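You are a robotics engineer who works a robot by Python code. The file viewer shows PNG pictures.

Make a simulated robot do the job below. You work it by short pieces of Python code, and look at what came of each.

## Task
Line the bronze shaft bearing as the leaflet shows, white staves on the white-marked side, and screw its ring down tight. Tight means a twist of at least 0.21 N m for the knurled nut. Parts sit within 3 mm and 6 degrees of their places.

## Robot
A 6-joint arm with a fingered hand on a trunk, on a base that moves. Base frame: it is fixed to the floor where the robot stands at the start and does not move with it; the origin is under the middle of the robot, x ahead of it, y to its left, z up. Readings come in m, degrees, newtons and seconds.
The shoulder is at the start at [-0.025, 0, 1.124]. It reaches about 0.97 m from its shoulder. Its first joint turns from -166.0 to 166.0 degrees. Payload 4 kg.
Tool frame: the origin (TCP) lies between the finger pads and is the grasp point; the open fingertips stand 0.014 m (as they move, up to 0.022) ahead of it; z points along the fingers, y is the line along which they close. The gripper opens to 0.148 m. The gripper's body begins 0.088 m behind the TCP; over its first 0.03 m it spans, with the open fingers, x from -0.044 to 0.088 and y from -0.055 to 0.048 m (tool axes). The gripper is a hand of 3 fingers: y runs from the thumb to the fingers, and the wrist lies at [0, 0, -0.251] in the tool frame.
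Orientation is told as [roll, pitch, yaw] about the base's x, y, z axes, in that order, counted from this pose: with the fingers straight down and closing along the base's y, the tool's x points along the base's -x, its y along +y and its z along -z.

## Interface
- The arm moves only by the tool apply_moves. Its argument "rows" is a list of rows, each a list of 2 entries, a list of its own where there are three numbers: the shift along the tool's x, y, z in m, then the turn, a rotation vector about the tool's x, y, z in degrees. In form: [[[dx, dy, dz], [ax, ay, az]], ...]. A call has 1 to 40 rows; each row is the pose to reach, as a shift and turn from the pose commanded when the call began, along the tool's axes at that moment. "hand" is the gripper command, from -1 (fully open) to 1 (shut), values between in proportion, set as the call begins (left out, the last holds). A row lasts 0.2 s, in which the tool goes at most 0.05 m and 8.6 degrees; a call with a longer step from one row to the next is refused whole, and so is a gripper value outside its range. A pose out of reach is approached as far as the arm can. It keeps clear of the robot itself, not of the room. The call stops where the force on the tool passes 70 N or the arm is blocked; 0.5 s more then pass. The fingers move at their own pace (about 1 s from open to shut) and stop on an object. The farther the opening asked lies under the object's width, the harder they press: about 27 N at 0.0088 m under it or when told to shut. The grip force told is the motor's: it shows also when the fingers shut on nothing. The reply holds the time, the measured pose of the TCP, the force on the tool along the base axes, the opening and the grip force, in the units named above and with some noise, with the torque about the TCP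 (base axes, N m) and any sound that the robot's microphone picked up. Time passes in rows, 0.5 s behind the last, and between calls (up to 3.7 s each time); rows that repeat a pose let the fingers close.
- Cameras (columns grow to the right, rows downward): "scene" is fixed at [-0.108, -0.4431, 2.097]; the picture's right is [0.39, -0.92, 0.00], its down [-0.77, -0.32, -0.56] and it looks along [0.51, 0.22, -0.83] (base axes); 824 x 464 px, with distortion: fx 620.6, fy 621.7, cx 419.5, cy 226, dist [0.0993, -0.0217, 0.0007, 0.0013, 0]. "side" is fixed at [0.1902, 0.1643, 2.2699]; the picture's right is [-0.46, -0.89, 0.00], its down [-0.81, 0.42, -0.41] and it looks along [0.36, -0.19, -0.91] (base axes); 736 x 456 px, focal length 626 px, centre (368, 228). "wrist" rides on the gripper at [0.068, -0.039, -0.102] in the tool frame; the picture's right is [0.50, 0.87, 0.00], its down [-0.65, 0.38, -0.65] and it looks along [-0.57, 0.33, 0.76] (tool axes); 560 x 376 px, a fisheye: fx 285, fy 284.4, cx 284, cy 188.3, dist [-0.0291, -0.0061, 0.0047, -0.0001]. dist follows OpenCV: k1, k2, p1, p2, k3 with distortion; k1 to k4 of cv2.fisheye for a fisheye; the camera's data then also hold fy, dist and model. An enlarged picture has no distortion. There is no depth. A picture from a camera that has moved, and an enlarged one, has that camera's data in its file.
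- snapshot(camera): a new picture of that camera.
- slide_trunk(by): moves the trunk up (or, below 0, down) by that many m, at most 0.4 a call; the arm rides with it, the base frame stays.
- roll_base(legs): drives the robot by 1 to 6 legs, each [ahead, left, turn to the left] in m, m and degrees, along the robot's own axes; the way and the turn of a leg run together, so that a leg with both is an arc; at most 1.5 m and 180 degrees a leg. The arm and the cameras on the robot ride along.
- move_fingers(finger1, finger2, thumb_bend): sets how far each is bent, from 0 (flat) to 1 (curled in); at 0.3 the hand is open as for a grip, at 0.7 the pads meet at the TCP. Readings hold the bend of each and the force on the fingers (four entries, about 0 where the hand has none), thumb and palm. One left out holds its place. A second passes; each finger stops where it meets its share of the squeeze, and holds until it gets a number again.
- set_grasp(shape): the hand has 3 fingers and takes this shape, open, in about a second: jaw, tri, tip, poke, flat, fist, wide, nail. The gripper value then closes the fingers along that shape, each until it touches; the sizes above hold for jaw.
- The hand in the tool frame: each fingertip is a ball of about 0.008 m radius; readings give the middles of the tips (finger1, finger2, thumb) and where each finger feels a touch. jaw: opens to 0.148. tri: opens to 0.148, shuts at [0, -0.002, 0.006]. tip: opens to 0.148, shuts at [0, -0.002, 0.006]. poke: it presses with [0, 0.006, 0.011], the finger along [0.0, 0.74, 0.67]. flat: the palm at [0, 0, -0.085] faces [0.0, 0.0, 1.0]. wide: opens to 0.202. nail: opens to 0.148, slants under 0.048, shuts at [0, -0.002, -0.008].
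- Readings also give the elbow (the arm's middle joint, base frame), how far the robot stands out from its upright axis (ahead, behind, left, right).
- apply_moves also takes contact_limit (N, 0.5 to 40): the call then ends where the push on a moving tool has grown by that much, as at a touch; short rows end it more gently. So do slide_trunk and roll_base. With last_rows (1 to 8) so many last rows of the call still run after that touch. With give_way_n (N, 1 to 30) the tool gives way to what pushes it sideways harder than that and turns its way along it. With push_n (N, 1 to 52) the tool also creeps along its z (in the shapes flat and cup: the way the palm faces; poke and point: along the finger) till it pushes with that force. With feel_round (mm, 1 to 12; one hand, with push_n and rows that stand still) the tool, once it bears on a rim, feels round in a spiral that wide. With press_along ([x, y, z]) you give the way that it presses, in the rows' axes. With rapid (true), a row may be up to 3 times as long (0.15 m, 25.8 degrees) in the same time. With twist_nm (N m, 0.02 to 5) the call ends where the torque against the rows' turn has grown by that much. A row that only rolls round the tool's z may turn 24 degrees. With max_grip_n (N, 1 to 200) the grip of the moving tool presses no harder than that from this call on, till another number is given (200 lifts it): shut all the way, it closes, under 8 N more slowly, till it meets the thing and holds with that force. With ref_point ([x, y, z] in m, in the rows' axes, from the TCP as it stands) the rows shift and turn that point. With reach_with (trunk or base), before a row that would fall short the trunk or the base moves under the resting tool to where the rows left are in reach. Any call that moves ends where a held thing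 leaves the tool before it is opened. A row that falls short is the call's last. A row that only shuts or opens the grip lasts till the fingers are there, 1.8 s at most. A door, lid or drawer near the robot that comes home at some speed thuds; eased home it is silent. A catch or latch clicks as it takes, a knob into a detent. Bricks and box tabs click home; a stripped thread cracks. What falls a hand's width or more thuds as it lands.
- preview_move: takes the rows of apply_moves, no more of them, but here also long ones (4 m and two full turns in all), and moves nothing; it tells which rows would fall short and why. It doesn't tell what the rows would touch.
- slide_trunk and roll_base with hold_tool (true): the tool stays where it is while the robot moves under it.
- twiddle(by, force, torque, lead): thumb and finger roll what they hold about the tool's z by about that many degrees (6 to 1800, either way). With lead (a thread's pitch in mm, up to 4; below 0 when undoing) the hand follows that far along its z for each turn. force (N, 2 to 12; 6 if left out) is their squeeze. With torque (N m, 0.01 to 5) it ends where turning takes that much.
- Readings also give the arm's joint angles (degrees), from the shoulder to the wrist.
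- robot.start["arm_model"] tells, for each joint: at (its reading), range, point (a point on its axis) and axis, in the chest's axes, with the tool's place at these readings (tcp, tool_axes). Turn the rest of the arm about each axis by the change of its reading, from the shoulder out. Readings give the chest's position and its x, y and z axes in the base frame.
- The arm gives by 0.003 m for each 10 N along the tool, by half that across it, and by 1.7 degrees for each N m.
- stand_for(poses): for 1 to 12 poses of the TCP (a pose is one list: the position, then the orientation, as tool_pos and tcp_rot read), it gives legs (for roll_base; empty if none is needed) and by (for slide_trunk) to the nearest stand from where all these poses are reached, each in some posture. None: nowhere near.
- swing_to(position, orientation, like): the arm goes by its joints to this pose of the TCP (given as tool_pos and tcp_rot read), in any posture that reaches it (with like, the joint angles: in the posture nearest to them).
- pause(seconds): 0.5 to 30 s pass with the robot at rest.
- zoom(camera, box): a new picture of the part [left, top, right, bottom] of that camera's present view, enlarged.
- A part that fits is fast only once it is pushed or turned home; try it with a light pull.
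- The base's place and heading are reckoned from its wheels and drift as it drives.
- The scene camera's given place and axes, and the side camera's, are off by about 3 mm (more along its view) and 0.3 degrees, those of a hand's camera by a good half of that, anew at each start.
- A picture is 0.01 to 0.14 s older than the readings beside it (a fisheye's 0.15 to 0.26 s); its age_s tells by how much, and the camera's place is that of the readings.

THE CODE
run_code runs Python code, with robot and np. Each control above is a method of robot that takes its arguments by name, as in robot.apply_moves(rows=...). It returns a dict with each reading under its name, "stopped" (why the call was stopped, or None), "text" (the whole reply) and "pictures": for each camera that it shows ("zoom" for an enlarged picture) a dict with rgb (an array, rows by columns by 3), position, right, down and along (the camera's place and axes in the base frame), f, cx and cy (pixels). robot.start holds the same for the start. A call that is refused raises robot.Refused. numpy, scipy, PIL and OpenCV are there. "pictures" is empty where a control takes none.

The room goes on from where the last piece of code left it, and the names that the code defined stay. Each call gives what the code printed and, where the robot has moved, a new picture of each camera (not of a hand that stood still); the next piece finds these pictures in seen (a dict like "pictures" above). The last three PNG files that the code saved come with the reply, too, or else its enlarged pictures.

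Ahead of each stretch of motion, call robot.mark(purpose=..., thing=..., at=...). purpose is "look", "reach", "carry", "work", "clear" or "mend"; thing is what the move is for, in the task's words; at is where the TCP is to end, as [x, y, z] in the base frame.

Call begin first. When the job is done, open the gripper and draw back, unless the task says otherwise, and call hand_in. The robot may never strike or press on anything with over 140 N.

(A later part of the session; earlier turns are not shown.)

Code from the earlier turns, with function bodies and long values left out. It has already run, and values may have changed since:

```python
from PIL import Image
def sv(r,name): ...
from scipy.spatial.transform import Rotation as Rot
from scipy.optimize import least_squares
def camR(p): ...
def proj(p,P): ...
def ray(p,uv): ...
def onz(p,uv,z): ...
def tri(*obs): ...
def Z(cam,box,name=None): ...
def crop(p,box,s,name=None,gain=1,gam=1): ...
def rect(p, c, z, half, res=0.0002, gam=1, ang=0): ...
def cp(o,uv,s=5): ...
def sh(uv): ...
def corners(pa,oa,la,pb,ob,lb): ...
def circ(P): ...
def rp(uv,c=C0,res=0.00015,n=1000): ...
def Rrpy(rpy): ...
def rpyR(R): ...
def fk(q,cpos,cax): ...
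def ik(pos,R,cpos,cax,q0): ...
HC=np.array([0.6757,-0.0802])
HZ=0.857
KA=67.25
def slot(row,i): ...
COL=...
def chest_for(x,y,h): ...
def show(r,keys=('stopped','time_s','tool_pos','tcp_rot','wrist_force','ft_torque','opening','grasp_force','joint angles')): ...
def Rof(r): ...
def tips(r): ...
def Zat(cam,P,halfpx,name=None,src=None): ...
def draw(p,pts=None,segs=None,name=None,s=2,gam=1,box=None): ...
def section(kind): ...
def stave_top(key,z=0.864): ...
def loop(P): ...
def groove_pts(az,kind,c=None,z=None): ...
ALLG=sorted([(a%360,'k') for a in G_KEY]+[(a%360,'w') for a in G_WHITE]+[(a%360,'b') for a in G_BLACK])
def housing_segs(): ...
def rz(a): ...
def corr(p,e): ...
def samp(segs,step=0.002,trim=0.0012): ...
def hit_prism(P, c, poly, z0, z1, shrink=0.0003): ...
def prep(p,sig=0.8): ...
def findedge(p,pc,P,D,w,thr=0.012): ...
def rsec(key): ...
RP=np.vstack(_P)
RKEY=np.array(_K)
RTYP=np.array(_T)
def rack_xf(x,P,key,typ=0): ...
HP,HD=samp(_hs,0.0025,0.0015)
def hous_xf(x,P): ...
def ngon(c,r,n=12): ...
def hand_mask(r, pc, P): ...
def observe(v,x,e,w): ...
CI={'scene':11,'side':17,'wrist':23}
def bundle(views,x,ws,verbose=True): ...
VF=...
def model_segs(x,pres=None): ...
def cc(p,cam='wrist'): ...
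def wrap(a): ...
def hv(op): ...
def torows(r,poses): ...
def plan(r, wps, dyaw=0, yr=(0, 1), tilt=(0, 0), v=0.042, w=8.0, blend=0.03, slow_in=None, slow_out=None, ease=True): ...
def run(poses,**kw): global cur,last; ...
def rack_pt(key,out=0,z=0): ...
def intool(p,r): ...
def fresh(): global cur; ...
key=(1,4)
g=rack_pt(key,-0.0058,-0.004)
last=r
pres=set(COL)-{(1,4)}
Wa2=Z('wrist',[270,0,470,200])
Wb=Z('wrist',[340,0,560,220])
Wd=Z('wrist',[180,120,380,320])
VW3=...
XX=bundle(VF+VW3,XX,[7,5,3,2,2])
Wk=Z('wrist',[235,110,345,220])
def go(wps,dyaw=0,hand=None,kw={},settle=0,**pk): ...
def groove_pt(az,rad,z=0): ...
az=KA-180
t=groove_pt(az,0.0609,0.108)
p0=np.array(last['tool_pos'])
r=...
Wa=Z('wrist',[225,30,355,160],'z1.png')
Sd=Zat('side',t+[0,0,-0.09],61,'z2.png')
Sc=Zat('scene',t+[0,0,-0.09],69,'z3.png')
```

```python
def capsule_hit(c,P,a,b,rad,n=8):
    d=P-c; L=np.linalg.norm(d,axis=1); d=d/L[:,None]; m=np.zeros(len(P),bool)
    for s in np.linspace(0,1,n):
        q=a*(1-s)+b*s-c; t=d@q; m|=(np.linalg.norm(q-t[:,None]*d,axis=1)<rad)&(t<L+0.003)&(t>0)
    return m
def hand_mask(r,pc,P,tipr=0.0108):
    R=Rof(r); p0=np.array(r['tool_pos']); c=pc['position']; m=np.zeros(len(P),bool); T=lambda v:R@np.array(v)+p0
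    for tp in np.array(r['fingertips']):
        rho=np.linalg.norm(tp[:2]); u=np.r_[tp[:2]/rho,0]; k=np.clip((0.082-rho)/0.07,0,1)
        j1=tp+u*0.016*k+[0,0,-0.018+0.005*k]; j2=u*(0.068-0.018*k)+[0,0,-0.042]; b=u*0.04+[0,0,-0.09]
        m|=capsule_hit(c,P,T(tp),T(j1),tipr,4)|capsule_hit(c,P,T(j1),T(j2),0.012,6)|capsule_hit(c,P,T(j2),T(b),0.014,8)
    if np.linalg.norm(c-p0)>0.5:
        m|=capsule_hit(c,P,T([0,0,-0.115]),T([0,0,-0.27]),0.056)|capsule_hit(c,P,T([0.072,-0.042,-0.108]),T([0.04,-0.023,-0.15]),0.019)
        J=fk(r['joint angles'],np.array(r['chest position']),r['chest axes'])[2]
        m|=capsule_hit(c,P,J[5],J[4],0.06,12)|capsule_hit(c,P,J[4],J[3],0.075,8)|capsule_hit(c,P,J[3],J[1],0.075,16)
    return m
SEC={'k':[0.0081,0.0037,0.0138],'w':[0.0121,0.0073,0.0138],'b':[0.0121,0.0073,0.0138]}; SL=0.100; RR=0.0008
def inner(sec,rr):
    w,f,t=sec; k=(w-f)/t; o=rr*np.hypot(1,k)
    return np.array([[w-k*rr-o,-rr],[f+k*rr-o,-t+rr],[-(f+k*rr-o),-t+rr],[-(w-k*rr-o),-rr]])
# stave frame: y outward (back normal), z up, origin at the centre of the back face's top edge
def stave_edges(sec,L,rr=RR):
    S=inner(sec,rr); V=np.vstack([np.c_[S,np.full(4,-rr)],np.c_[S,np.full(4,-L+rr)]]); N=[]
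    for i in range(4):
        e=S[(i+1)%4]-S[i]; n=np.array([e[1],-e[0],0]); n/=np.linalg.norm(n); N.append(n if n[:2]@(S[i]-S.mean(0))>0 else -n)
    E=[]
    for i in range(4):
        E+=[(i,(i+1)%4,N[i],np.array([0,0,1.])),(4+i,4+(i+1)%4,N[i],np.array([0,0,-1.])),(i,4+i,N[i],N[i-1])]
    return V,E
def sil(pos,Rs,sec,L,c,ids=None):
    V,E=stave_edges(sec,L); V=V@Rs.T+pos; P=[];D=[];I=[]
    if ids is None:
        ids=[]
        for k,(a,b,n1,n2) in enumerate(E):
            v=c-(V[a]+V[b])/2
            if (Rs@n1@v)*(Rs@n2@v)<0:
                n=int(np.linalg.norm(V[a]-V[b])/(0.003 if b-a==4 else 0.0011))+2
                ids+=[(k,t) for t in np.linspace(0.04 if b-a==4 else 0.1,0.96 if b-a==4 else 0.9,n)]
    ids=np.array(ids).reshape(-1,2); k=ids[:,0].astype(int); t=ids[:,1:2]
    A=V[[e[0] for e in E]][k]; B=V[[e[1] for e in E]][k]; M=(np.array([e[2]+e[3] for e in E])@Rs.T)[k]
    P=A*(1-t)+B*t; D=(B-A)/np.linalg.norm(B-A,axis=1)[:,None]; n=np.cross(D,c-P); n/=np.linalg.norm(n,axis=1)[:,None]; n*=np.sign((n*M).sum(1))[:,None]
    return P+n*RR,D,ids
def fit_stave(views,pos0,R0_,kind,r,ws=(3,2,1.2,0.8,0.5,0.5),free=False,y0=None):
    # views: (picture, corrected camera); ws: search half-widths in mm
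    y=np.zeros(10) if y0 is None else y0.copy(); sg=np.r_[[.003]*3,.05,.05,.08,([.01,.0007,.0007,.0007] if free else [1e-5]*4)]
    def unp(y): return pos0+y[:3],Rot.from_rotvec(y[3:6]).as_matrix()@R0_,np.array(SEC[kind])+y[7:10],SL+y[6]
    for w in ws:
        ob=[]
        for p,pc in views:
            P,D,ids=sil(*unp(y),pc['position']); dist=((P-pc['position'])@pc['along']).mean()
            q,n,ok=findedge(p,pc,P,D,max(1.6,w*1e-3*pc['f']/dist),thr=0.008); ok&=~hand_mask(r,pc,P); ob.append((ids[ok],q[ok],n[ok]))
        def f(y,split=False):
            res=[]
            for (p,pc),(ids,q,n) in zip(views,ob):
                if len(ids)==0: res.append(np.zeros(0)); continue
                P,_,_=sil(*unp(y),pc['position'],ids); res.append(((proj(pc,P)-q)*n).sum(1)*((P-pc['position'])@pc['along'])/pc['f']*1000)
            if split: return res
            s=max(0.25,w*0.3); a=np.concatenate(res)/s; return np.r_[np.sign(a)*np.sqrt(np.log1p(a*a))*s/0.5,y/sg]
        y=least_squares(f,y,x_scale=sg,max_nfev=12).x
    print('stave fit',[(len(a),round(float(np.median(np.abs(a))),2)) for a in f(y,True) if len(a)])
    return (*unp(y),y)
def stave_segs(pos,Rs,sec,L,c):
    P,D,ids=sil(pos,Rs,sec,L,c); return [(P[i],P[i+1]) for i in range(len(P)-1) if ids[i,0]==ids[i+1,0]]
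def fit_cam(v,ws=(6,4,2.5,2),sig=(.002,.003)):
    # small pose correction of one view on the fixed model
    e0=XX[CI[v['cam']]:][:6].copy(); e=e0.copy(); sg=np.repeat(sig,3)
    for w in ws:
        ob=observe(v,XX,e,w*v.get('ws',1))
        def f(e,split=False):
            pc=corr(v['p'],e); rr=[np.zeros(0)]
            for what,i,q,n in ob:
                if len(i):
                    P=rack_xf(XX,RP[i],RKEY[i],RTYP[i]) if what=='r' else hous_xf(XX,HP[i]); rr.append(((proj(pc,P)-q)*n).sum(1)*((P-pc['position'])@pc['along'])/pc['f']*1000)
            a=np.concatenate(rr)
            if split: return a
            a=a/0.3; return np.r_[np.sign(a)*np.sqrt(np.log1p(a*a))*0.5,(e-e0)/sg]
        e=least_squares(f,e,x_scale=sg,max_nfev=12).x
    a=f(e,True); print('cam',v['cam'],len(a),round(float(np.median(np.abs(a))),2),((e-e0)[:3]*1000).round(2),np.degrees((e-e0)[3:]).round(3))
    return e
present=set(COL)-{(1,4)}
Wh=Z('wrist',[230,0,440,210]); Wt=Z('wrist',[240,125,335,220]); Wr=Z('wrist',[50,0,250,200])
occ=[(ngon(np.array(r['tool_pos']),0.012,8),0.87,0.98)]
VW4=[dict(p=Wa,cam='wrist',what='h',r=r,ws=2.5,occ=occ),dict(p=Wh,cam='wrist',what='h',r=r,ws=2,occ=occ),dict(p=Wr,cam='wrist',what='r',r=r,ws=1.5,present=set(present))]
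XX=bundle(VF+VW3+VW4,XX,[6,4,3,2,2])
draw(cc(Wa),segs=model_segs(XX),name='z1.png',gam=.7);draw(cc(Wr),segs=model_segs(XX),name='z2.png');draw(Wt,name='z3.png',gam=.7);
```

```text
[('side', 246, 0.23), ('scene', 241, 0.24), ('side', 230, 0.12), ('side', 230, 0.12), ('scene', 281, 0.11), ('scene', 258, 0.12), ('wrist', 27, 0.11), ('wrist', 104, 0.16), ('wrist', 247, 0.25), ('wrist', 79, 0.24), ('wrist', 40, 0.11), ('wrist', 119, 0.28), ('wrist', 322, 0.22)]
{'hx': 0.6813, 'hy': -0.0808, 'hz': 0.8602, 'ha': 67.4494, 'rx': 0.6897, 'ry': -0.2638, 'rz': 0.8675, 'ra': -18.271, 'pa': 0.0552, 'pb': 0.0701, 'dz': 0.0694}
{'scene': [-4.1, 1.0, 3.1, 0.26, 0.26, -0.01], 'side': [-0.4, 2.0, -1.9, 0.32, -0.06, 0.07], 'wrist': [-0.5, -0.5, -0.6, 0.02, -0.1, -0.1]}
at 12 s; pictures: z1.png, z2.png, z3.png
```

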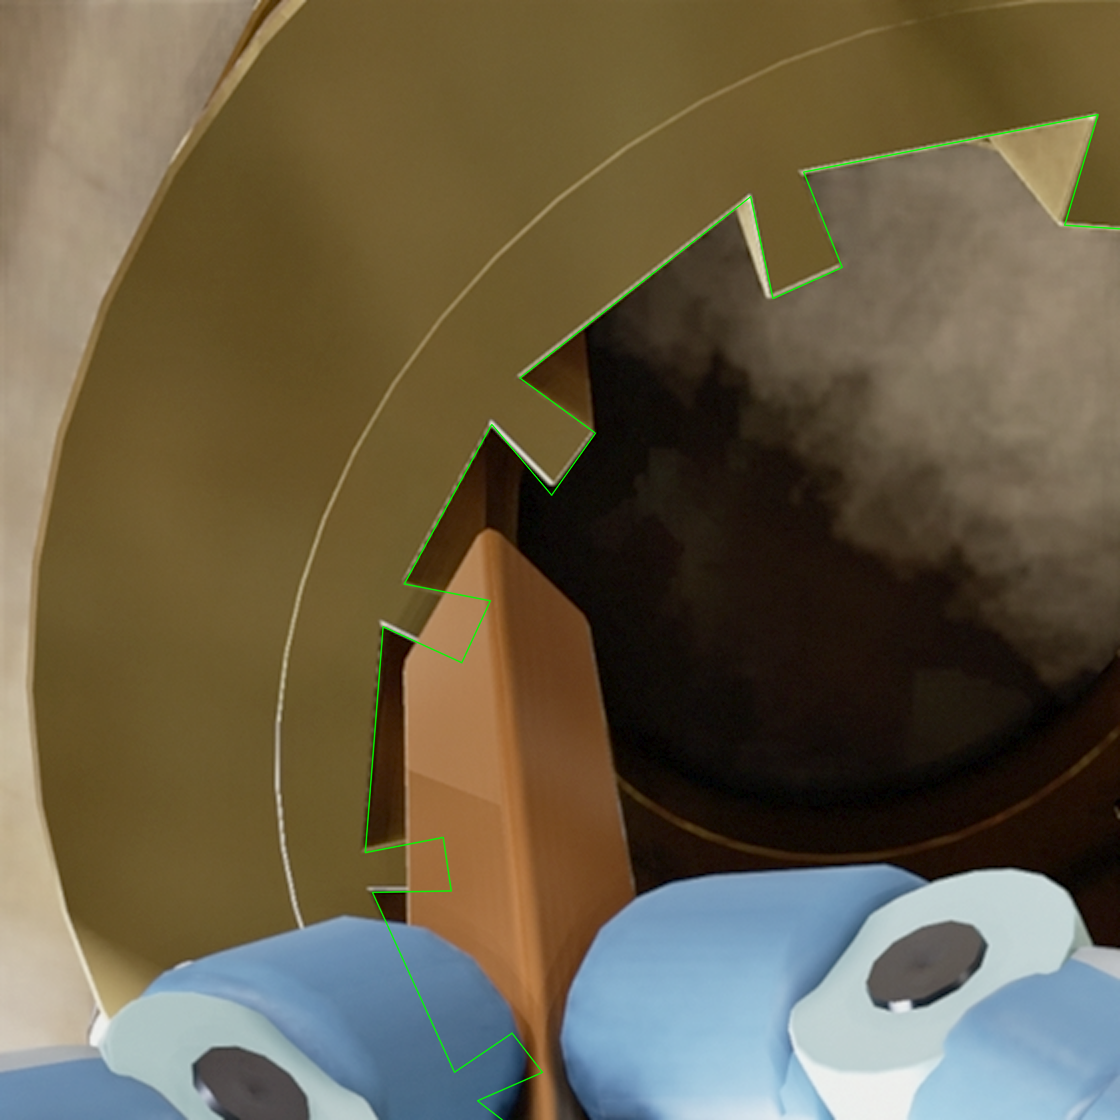

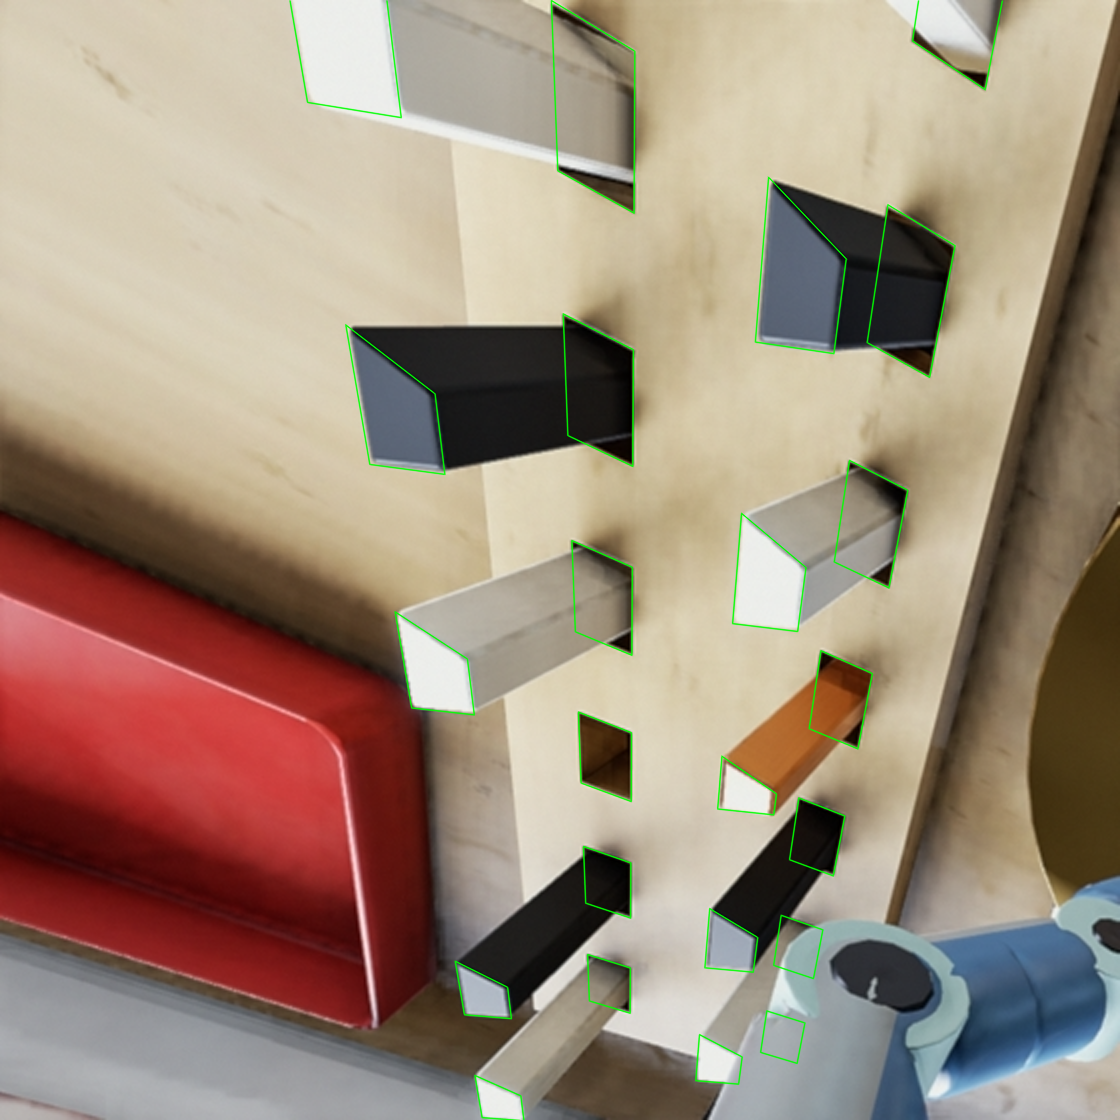

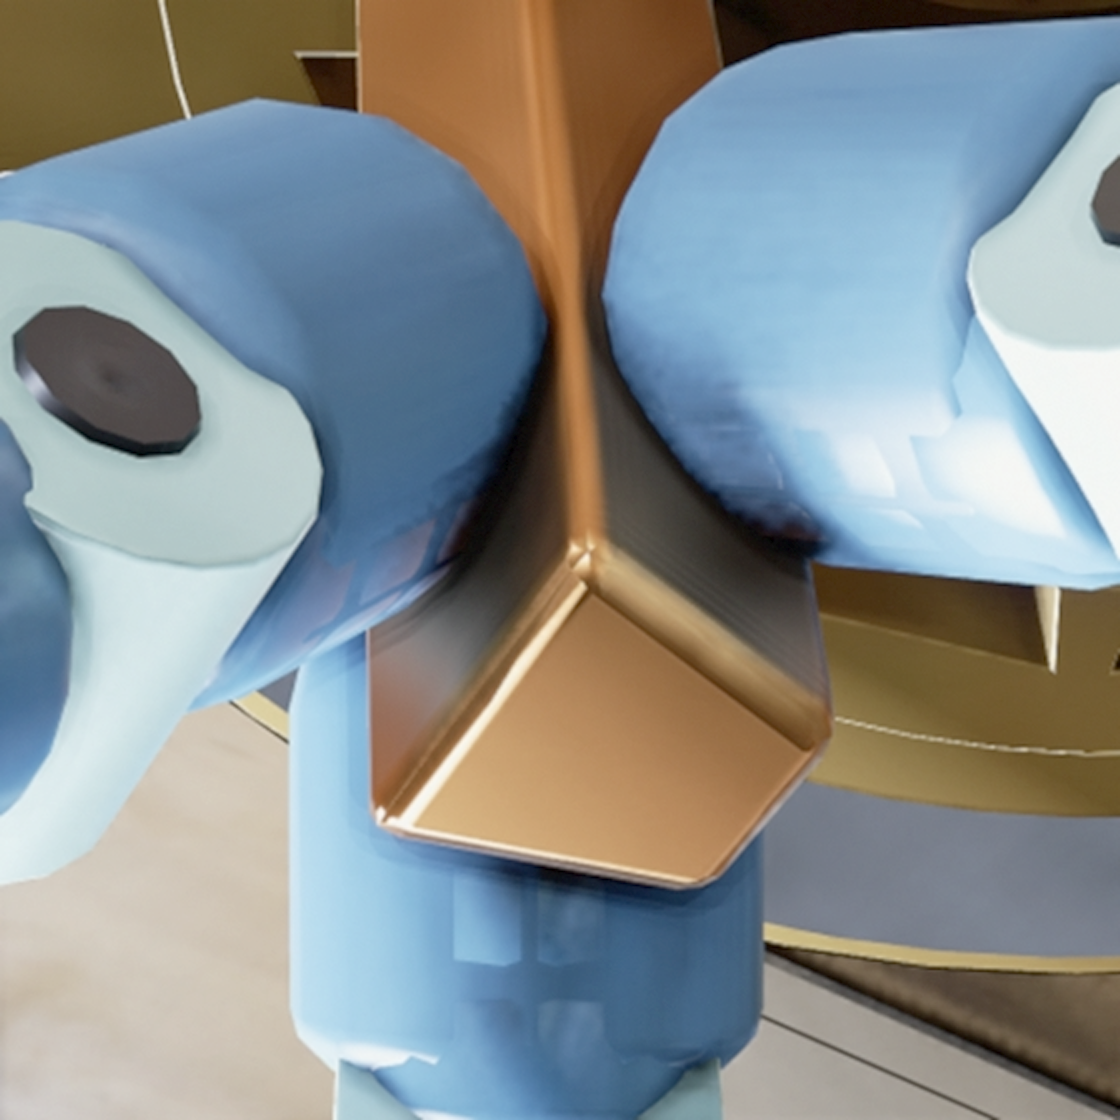

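```python
XP=XX.copy(); XP[11:]=0
def fit_cams(vs,**k):
    # one shared correction for several enlargements of one camera
    e0=XX[CI[vs[0]['cam']]:][:6].copy(); e=e0.copy(); sg=np.repeat(k.get('sig',(.001,.0015)),3)
    for w in k.get('ws',(6,4,2.5,2)):
        obs=[observe(v,XX,e,w*v.get('ws',1)) for v in vs]
        def f(e,split=False):
            rr=[np.zeros(0)]
            for v,ob in zip(vs,obs):
                pc=corr(v['p'],e)
                for what,i,q,n in ob:
                    if len(i):
                        P=rack_xf(XX,RP[i],RKEY[i],RTYP[i]) if what=='r' else hous_xf(XX,HP[i]); rr.append(((proj(pc,P)-q)*n).sum(1)*((P-pc['position'])@pc['along'])/pc['f']*1000)
            a=np.concatenate(rr)
            if split: return a
            a=a/0.3; return np.r_[np.sign(a)*np.sqrt(np.log1p(a*a))*0.5,(e-e0)/sg]
        e=least_squares(f,e,x_scale=sg,max_nfev=12).x
    a=f(e,True); print('cam',vs[0]['cam'],len(a),round(float(np.median(np.abs(a))),2) if len(a) else None,((e-e0)[:3]*1000).round(2),np.degrees((e-e0)[3:]).round(3))
    return e
ew=fit_cams(VW4[:2]); ec=fit_cams([dict(p=Sc,cam='scene',what='h',r=r,occ=occ)]); es=fit_cams([dict(p=Sd,cam='side',what='h',r=r,occ=occ)])
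B,e1_=tri((corr(Wa,ew),(245,264)),(corr(Sc,ec),(406.5,261))); T_,e2_=tri((corr(Wt,ew),(291.5,277.5)),(corr(Sc,ec),(398,105)))
print(B,e1_,T_,e2_,np.linalg.norm(B-T_))
Rs0=rz(az-KA+XX[3]-90); zz=(T_-B)/np.linalg.norm(T_-B); Rs0=Rot.from_rotvec(np.cross([0,0,1],zz)).as_matrix()@Rs0
SL=float(np.linalg.norm(B-T_))
pos0=T_-Rs0@np.array([0.0075,-0.0005,0]); 
views=[(Wa,corr(Wa,ew)),(Wt,corr(Wt,ew)),(Sc,corr(Sc,ec)),(Sd,corr(Sd,es))]
print(pos0, r['tool_pos'])
pos,Rs,sec,L,y=fit_stave(views,pos0,Rs0,'k',r,ws=(1.5,1,0.7,0.5,0.4,0.4),free=True)
print(pos,sec,L,y)
def report(pos,Rs,L,az):
    Rg=rz(az-KA+XX[3]-90); g=groove_pt(az,0.0659); bot=pos-Rs[:,2]*L
    print('top in groove frame',(Rg.T@(pos-g)*1000).round(2),'bottom',(Rg.T@(bot-g)*1000).round(2),'rot',np.degrees(Rot.from_matrix(Rg.T@Rs).as_rotvec()).round(2))
report(pos,Rs,L,az)
for (p,pc),n,bx,s in zip(views[:3],['z1.png','z2.png','z3.png'],[(150,180,400,480),None,(320,40,500,290)],[4,2,5]): draw(pc,segs=stave_segs(pos,Rs,sec,L,pc['position']),name=n,gam=.7,box=bx,s=s)
```

```text
cam wrist 156 0.11 [-0.09  0.48 -0.59] [0.005 0.003 0.019]
cam scene 140 0.21 [ 0.09 -0.01  0.35] [-0.002 -0.    -0.001]
cam side 194 0.19 [-0.01  0.05 -0.39] [ 0.005  0.003 -0.021]
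[ 0.6509 -0.1384  0.8785] [0.16 0.16] [ 0.6479 -0.1349  0.9843] [0.03 0.03] 0.10589965183311817
[ 0.6546 -0.1383  0.9846] [0.6596, -0.1346, 0.9676]
stave fit [(56, 0.04), (28, 0.04), (58, 0.09), (22, 0.31)]
[ 0.6549 -0.138   0.9831] [0.0087 0.0043 0.0133] 0.10282506740121619 [ 0.0003  0.0003 -0.0015 -0.0045  0.0149 -0.0343 -0.0031  0.0006  0.0006 -0.0005]
top in groove frame [  2.49  -2.95 122.87] bottom [-0.18  0.16 20.13] rot [ 1.71  1.52 -1.95]
at 12 s; pictures: z1.png, z2.png, z3.png
```

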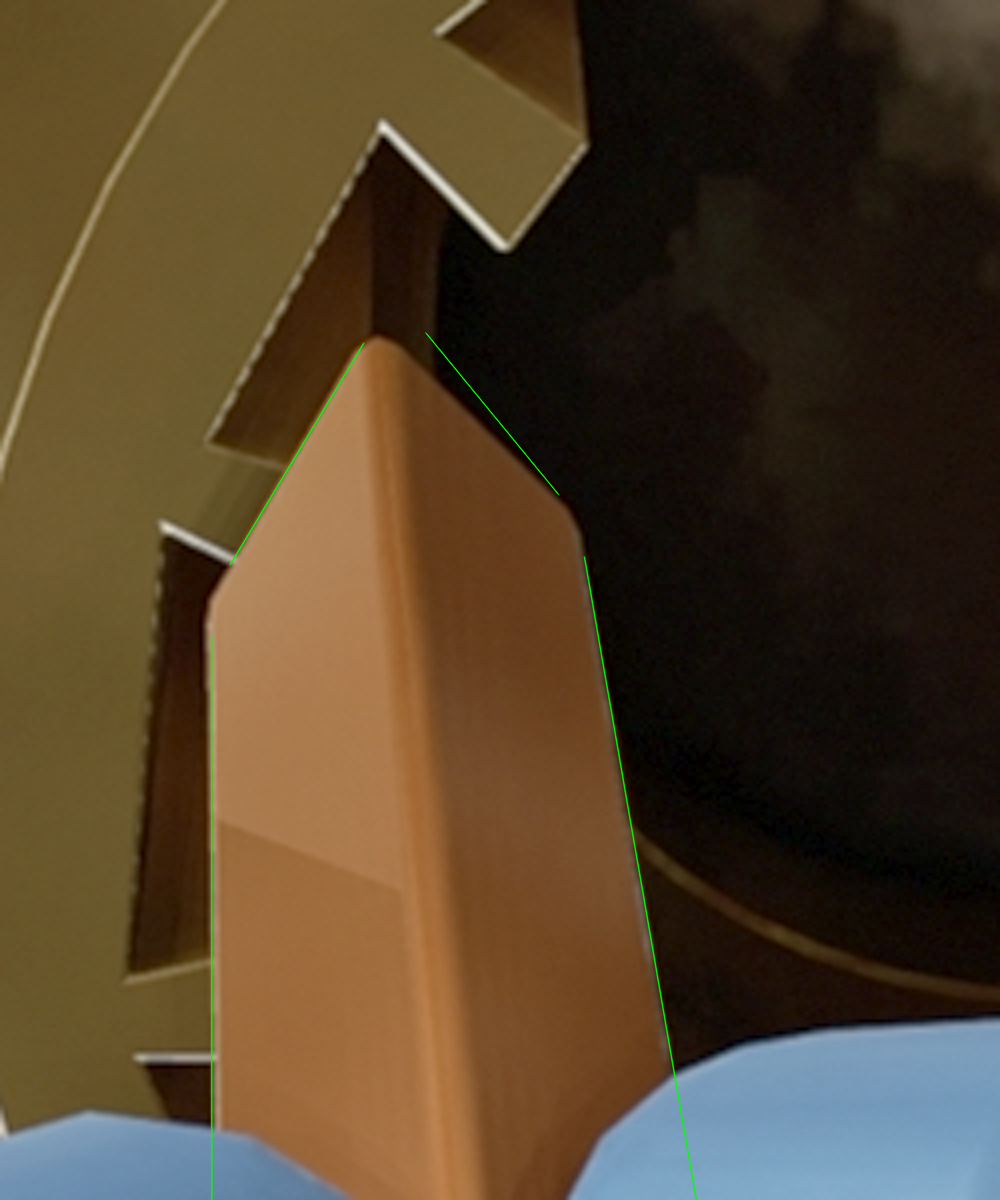

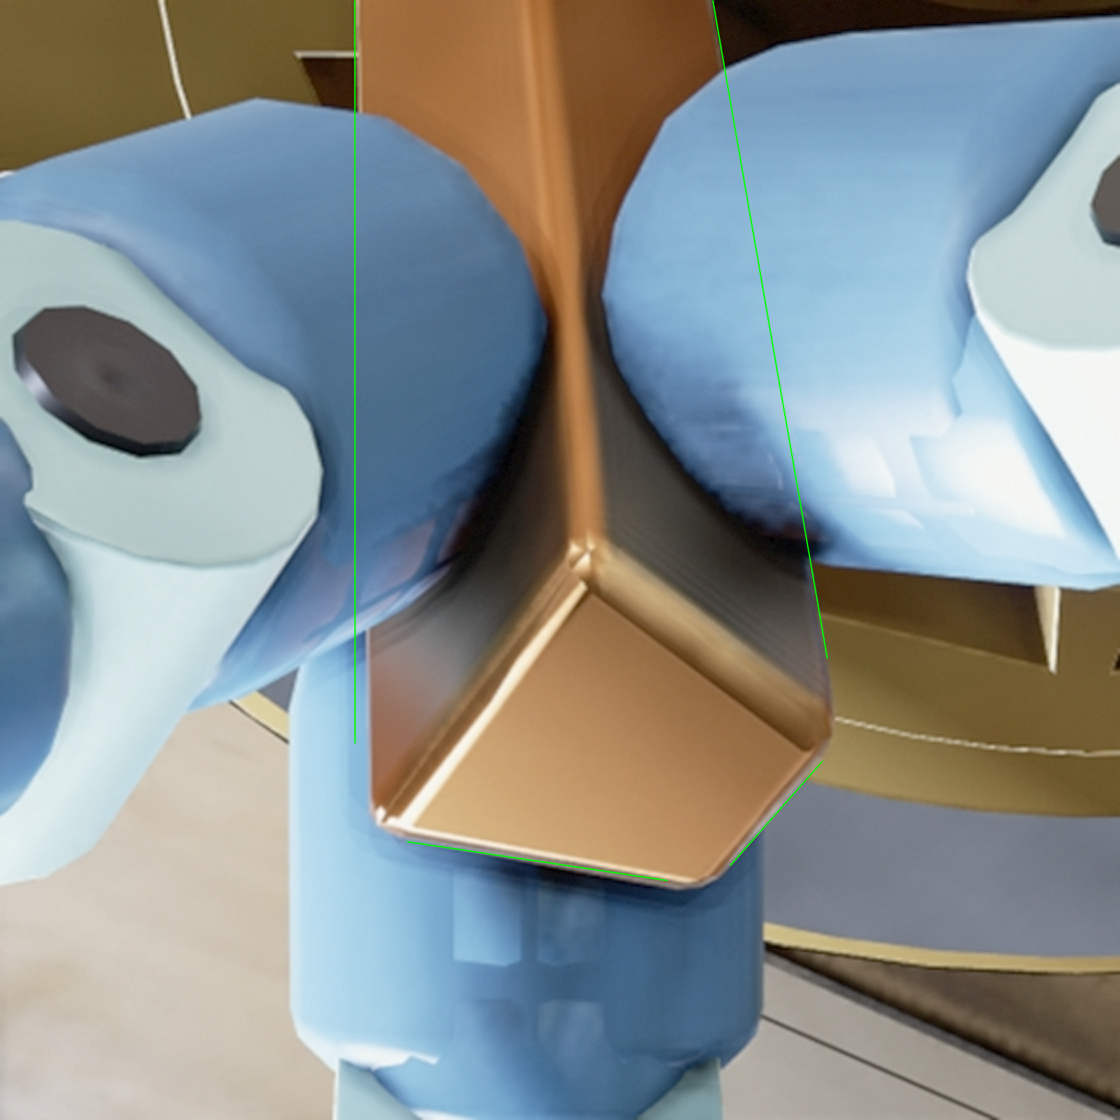

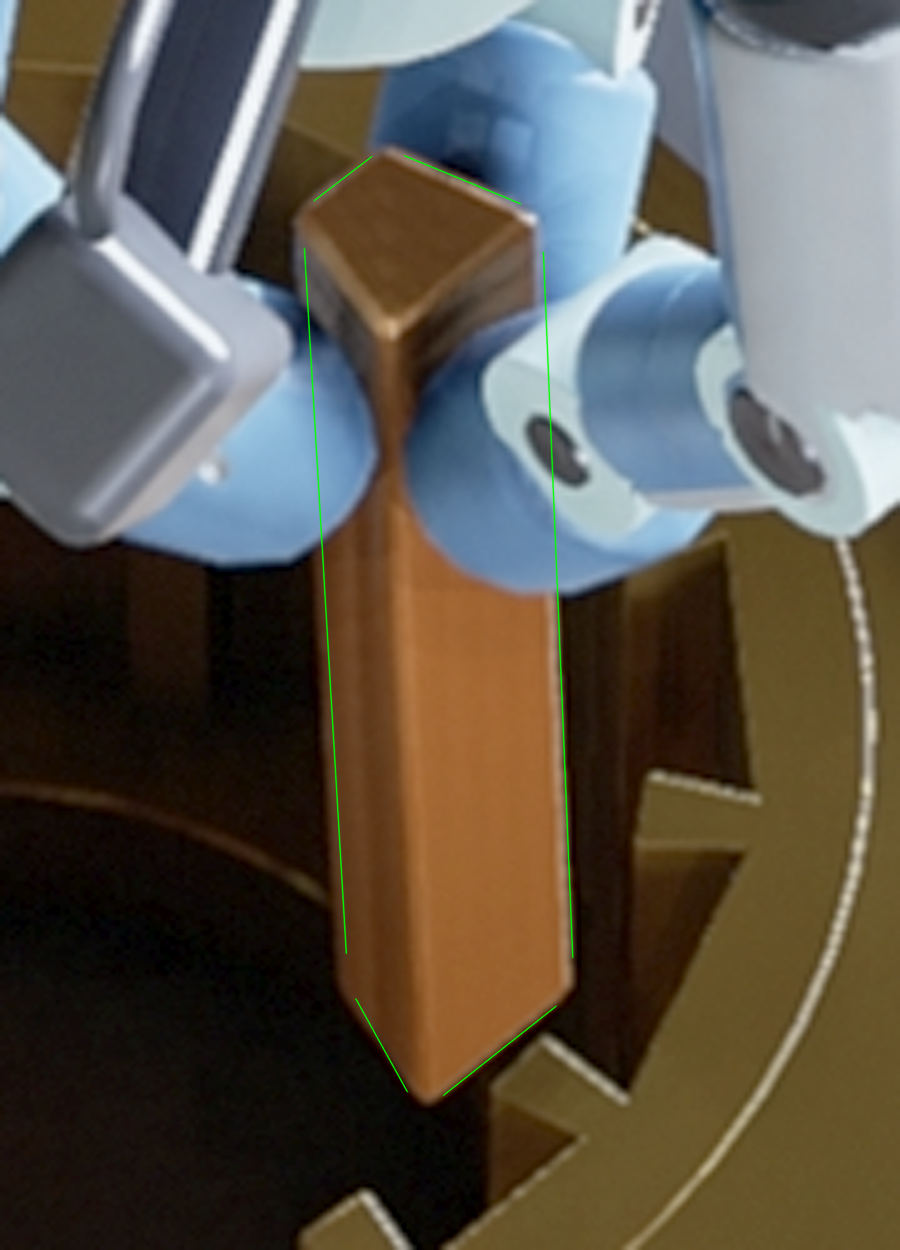

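```python
Rg=rz(az-KA+XX[3]-90); g=groove_pt(az,0.0659)
def gf(P): return (Rg.T@(P-g)*1000).round(1)
for z in (0.975,0.978,0.981):
    print(z,[gf(onz(corr(Wt,ew),np.array(u)/2,z)).tolist() for u in [(586,583),(392,825),(706,880),(818,752)]])
    print('  scene',[gf(onz(corr(Sc,ec),np.array(u)/5+[320,40],z)).tolist() for u in [(391,325),(530,217),(388,152),(303,217)]])
for z in (0.872,0.876,0.880):
    print(z,[gf(onz(corr(Wa,ew),np.array(u)/4+[150,180],z)).tolist() for u in [(225,578),(362,345),(405,348),(565,502)]])
    print('  scene',[gf(onz(corr(Sc,ec),np.array(u)/5+[320,40],z)).tolist() for u in [(572,992),(440,1097),(418,1098),(343,992)]])
print('tcp',gf(np.array(r['tool_pos'])),'touch',[gf(Rof(r)@np.array(t)+r['tool_pos']).tolist() for t in r['touch']])
draw(corr(Sd,es),segs=stave_segs(pos,Rs,sec,L,Sd['position'])+model_segs(XX),name='z1.png',gam=.6,box=(310,140,440,320),s=6);
draw(Sd,name='z2.png',gam=.6,box=(310,140,440,320),s=6);
Wz=Z('wrist',[262,72,322,132]); draw(Wz,name='z3.png',gam=.6);
```

```text
0.975 [[2.9, -7.7, 114.8], [-11.4, -7.2, 114.8], [-7.7, -19.6, 114.8], [0.2, -19.8, 114.8]]
  scene [[5.2, -7.8, 114.8], [-9.3, -7.6, 114.8], [-6.0, -19.4, 114.8], [2.8, -19.5, 114.8]]
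0.978 [[4.9, -6.4, 117.8], [-9.0, -6.0, 117.8], [-5.4, -18.0, 117.8], [2.3, -18.1, 117.8]]
  scene [[6.8, -6.2, 117.8], [-7.7, -6.0, 117.8], [-4.4, -17.8, 117.8], [4.4, -17.9, 117.8]]
0.981 [[6.9, -5.2, 120.8], [-6.5, -4.8, 120.8], [-3.1, -16.4, 120.8], [4.4, -16.5, 120.8]]
  scene [[8.4, -4.7, 120.8], [-6.1, -4.5, 120.8], [-2.8, -16.2, 120.8], [6.0, -16.4, 120.8]]
0.872 [[-10.5, -1.3, 11.8], [3.0, -1.5, 11.8], [3.9, -3.4, 11.8], [1.3, -14.0, 11.8]]
  scene [[-12.6, -4.0, 11.8], [2.1, -4.2, 11.8], [3.4, -5.4, 11.8], [0.4, -16.8, 11.8]]
0.876 [[-9.0, -0.6, 15.8], [4.3, -0.9, 15.8], [5.2, -2.7, 15.8], [2.6, -13.1, 15.8]]
  scene [[-10.6, -2.1, 15.8], [4.0, -2.4, 15.8], [5.3, -3.5, 15.8], [2.4, -14.9, 15.8]]
0.88 [[-7.4, 0.0, 19.8], [5.6, -0.2, 19.8], [6.4, -2.0, 19.8], [3.9, -12.2, 19.8]]
  scene [[-8.6, -0.2, 19.8], [5.9, -0.5, 19.8], [7.2, -1.7, 19.8], [4.3, -13.0, 19.8]]
tcp [ -0.6  -7.9 107.4] touch [[5.2, -13.0, 102.7], [-6.3, -13.2, 101.5], [-1.0, -3.4, 103.1]]
at 12 s; pictures: z1.png, z2.png, z3.png
```

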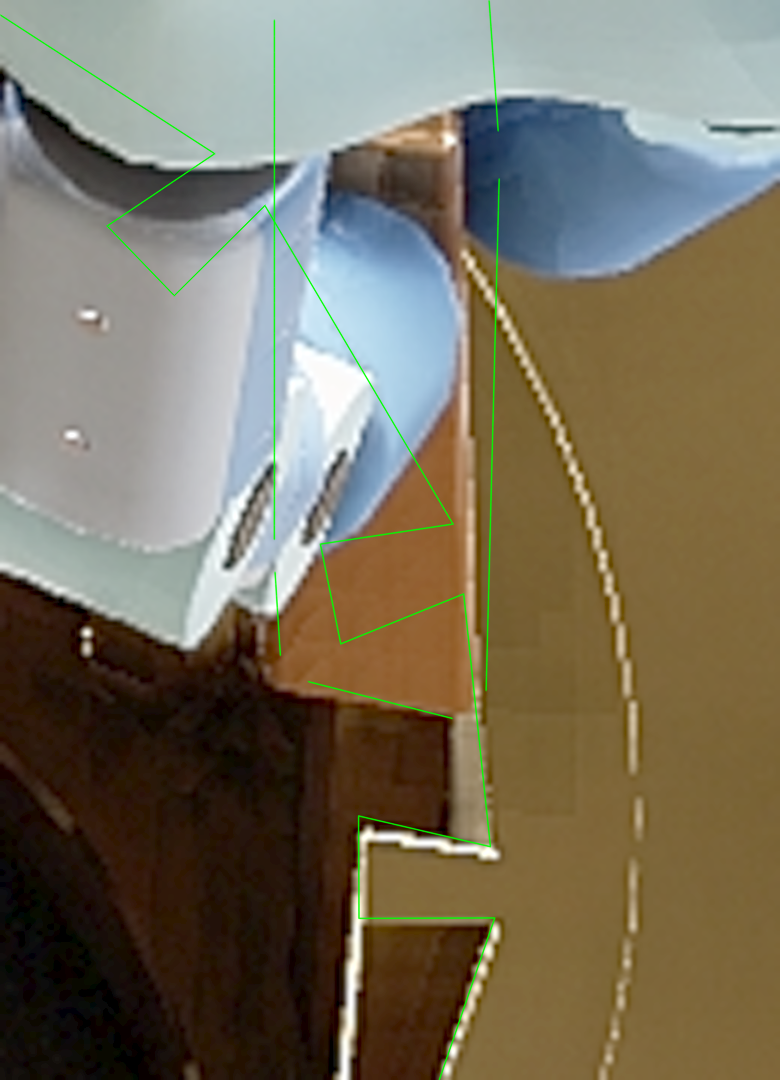

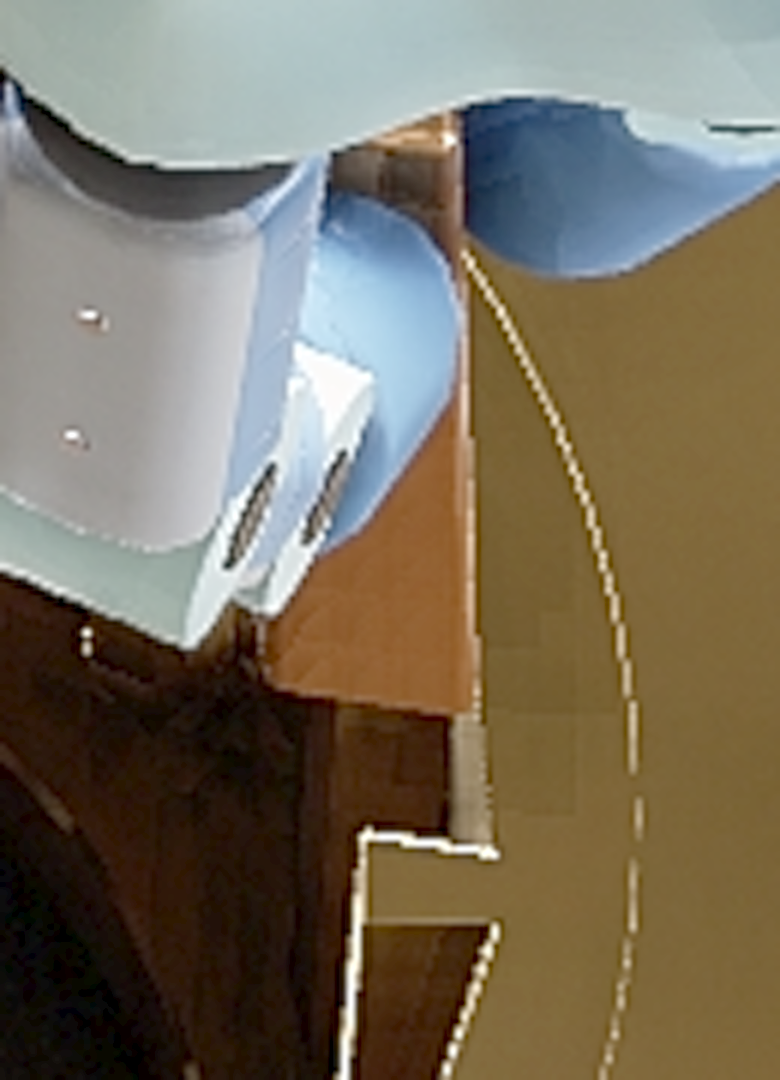

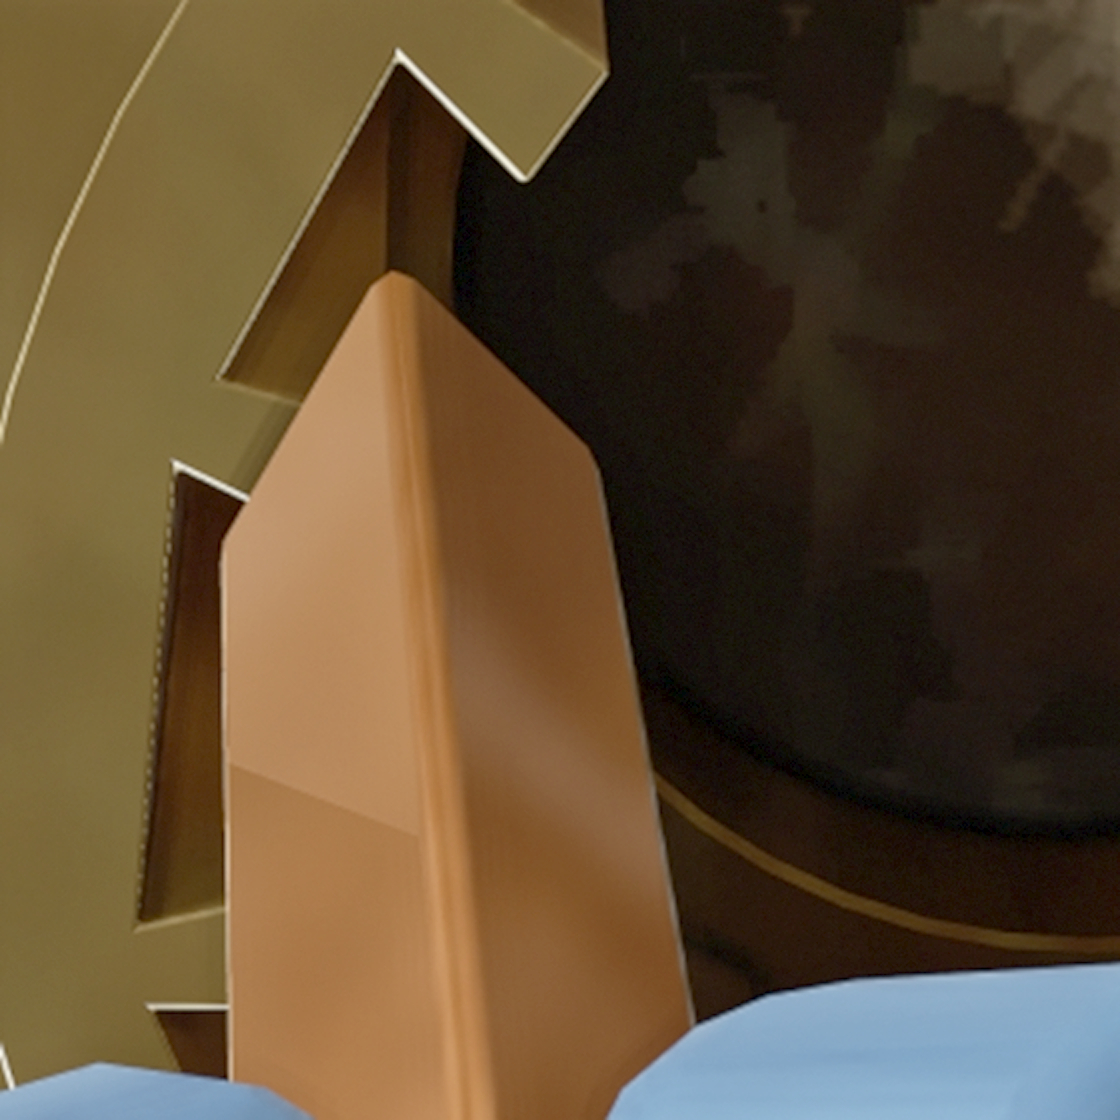

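```python
print('key groove',[gf(onz(corr(Wz,ew),np.array(u)/2,XX[2])).tolist() for u in [(218,379),(300,403),(398,52),(524,180),(607,73),(175,462)]])
def groove_pts(az,kind,c=None,z=None):
    c=HC if c is None else c; z=HZ if z is None else z
    w=0.00915 if kind=='k' else 0.0132; d=0.0086; m=w-d*(0.235 if kind=='k' else 0.35); n=np.array([np.cos(np.radians(az)),np.sin(np.radians(az))]); t=np.array([-n[1],n[0]])
    return np.array([[*(c+n*rr+t*l),z] for l,rr in [(-m,0.0667-d),(-w,0.0667),(w,0.0667),(m,0.0667-d)]])
_hs=loop(np.vstack([groove_pts(a-KA,k,np.zeros(2),0) for a,k in ALLG])); HP,HD=samp(_hs,0.0025,0.0015)
ew=fit_cams(VW4[:2]); ec=fit_cams([dict(p=Sc,cam='scene',what='h',r=r,occ=occ)]); es=fit_cams([dict(p=Sd,cam='side',what='h',r=r,occ=occ)])
SEC['k']=[0.0081,0.0048,0.0138]; SL=0.101
views=[(Wa,corr(Wa,ew)),(Wt,corr(Wt,ew)),(Sc,corr(Sc,ec)),(Sd,corr(Sd,es))]
pos0=g+Rg@np.array([-1.0,-4.6,119])*1e-3; Rs0=Rg@Rot.from_rotvec(np.radians([2.2,0.3,-1])).as_matrix()
pos,Rs,sec,L,y=fit_stave(views,pos0,Rs0,'k',r,ws=(1.5,1,0.7,0.5,0.4,0.4),free=True)
print(pos,sec,L); report(pos,Rs,L,az)
def panel(views,st,name,boxes=None,gam=.7,H=700):
    ims=[]
    for i,(p,pc) in enumerate(views):
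        segs=stave_segs(*st[:4],pc['position']); uv=proj(pc,np.array([s[0] for s in segs])); h,w=p['rgb'].shape[:2]
        m=0.012*pc['f']/((st[0]-pc['position'])@pc['along']); lo=np.clip(uv.min(0)-m*0.6,0,[w,h]).astype(int); hi=np.clip(uv.max(0)+m*0.6,0,[w,h]).astype(int)
        if (hi-lo).min()<10: continue
        s=min(H/(hi[1]-lo[1]),520/(hi[0]-lo[0])); im=draw(pc,segs=segs,box=(*lo,*hi),s=s,gam=gam)
        ims.append(np.pad(im,((0,max(0,H+2-im.shape[0])),(0,4),(0,0)))[:H+2])
    Image.fromarray(np.hstack(ims)).save(name)
panel(views,(pos,Rs,sec,L),'z1.png')
```

```text
key groove [[-9.3, 1.0, 0.0], [-8.3, -3.2, 0.0], [9.1, 1.0, 0.0], [7.0, -7.4, 0.0], [13.4, -8.2, 0.0], [-14.2, 0.9, 0.0]]
cam wrist 159 0.14 [-0.09  0.43 -0.55] [0.008 0.004 0.022]
cam scene 141 0.22 [0.03 0.03 0.3 ] [-0.002 -0.     0.025]
cam side 196 0.18 [ 0.    0.04 -0.32] [ 0.004  0.002 -0.031]
stave fit [(36, 0.17), (30, 0.08), (72, 0.08), (36, 0.1)]
[ 0.6574 -0.1371  0.9794] [0.0084 0.0057 0.0134] 0.09911545943435218
top in groove frame [  0.49  -4.69 119.25] bottom [-0.16  0.19 20.26] rot [ 2.81  0.47 -3.98]
at 12 s; pictures: z1.png
```

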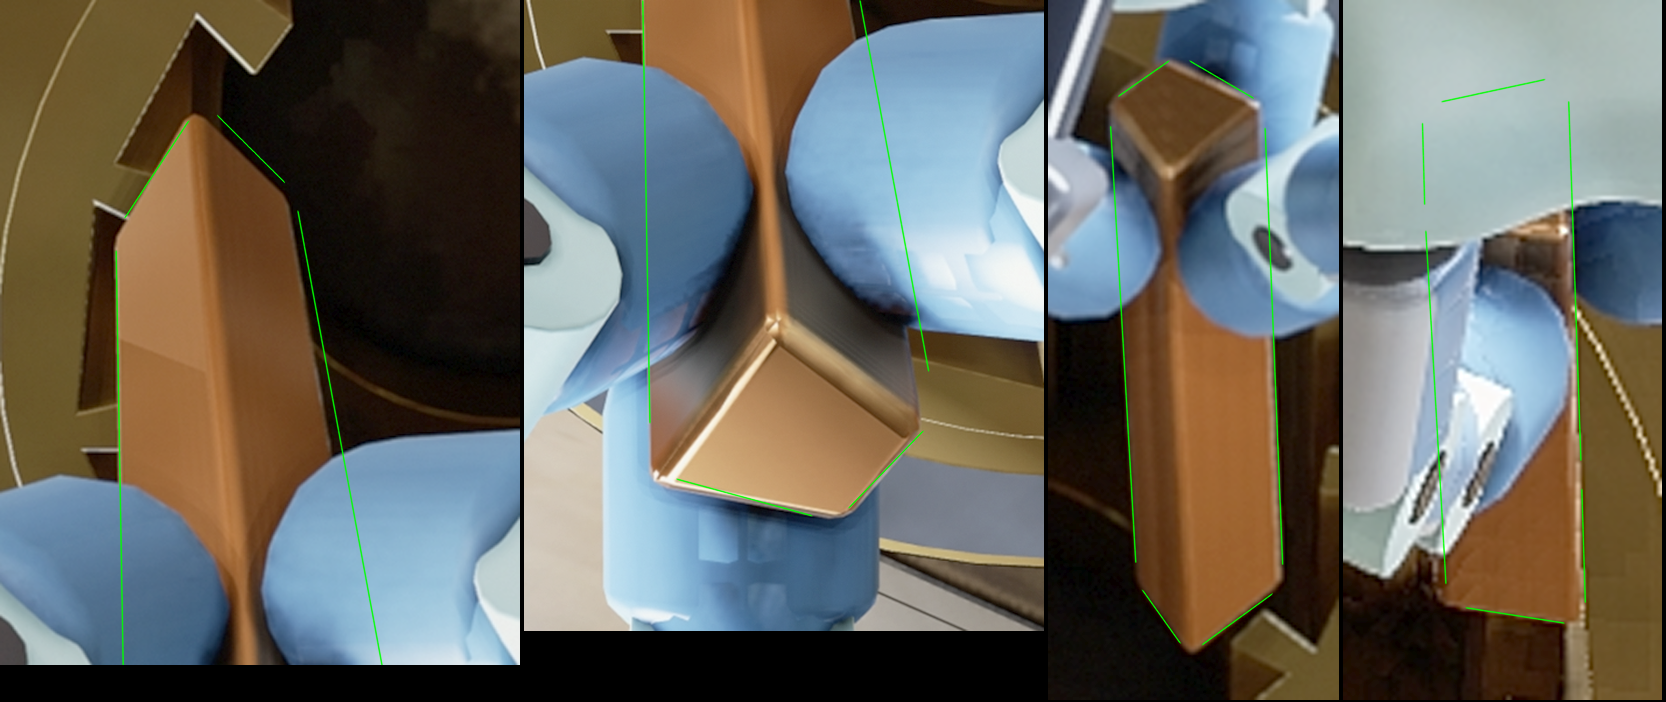

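```python
def fit_stave(views,pos0,R0_,kind,r,ws=(3,2,1.2,0.8,0.5,0.4),free=False,zsig=0.003,verbose=True):
    nv=len(views); y=np.zeros(10+2*nv)
    fixed=[np.linalg.norm(pc['position']-pos0)>0.5 for p,pc in views]
    sg=np.r_[.003,.003,zsig,.05,.05,.08,([.004,.0007,.0007,.0007] if free else [1e-5]*4),np.repeat([0.2 if f_ else 1e-3 for f_ in fixed],2)]
    def unp(y): return pos0+y[:3],Rot.from_rotvec(y[3:6]).as_matrix()@R0_,np.array(SEC[kind])+y[7:10],SL+y[6]
    for w in ws:
        ob=[]
        for (p,pc),fx in zip(views,fixed):
            P,D,ids=sil(*unp(y),pc['position']); dist=((P-pc['position'])@pc['along']).mean()
            q,n,ok=findedge(p,pc,P,D,max(2,w*1e-3*pc['f']/dist),thr=0.012 if fx else 0.008); ok&=~hand_mask(r,pc,P)
            if fx and w>1.3: ok&=False
            ob.append((ids[ok],q[ok],n[ok]))
        def f(y,split=False):
            res=[]
            for j,((p,pc),(ids,q,n)) in enumerate(zip(views,ob)):
                if len(ids)==0: res.append(np.zeros(0)); continue
                P,_,_=sil(*unp(y),pc['position'],ids); res.append(((proj(pc,P)-q)*n).sum(1)*((P-pc['position'])@pc['along'])/pc['f']*1000+n@y[10+2*j:12+2*j])
            if split: return res
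            s=max(0.15,w*0.35); out=[]
            for a,fx in zip(res,fixed):
                a=a/s; out.append(np.sign(a)*np.sqrt(np.log1p(a*a))*s/(0.6 if fx else 0.25))
            return np.r_[np.concatenate(out),y/sg]
        y=least_squares(f,y,x_scale=sg,max_nfev=12).x
    if verbose: print('stave fit',[(len(a),round(float(np.median(np.abs(a))),2)) for a in f(y,True) if len(a)],y[10:][np.repeat(fixed,2)].round(2))
    return (*unp(y),y)
SEC['k']=[0.0081,0.0048,0.0136]; SL=0.100
for vs in (views[:2],views):
    st=fit_stave(vs,pos0,Rs0,'k',r,ws=(2,1.5,1,0.7,0.5,0.4,0.4),free=True)
    print(st[0],st[2],st[3]); report(st[0],st[1],st[3],az); panel(views,st,'z%d.png'%(len(vs)//2))
```

```text
stave fit [(62, 0.01), (33, 0.01)] []
[ 0.6588 -0.1375  0.979 ] [0.0083 0.005  0.0134] 0.09886910656344988
top in groove frame [ -1.    -4.89 118.83] bottom [-1.19  0.23 20.09] rot [ 2.97  0.13 -0.78]
stave fit [(62, 0.04), (33, 0.04), (69, 0.47), (26, 0.18)] [-0.22  0.03 -0.11  0.01]
[ 0.6587 -0.1375  0.979 ] [0.0082 0.0051 0.0134] 0.09890192434386123
top in groove frame [ -0.87  -4.9  118.8 ] bottom [-1.07  0.22 20.04] rot [ 2.97  0.16 -1.79]
at 12 s; pictures: z1.png, z2.png
```

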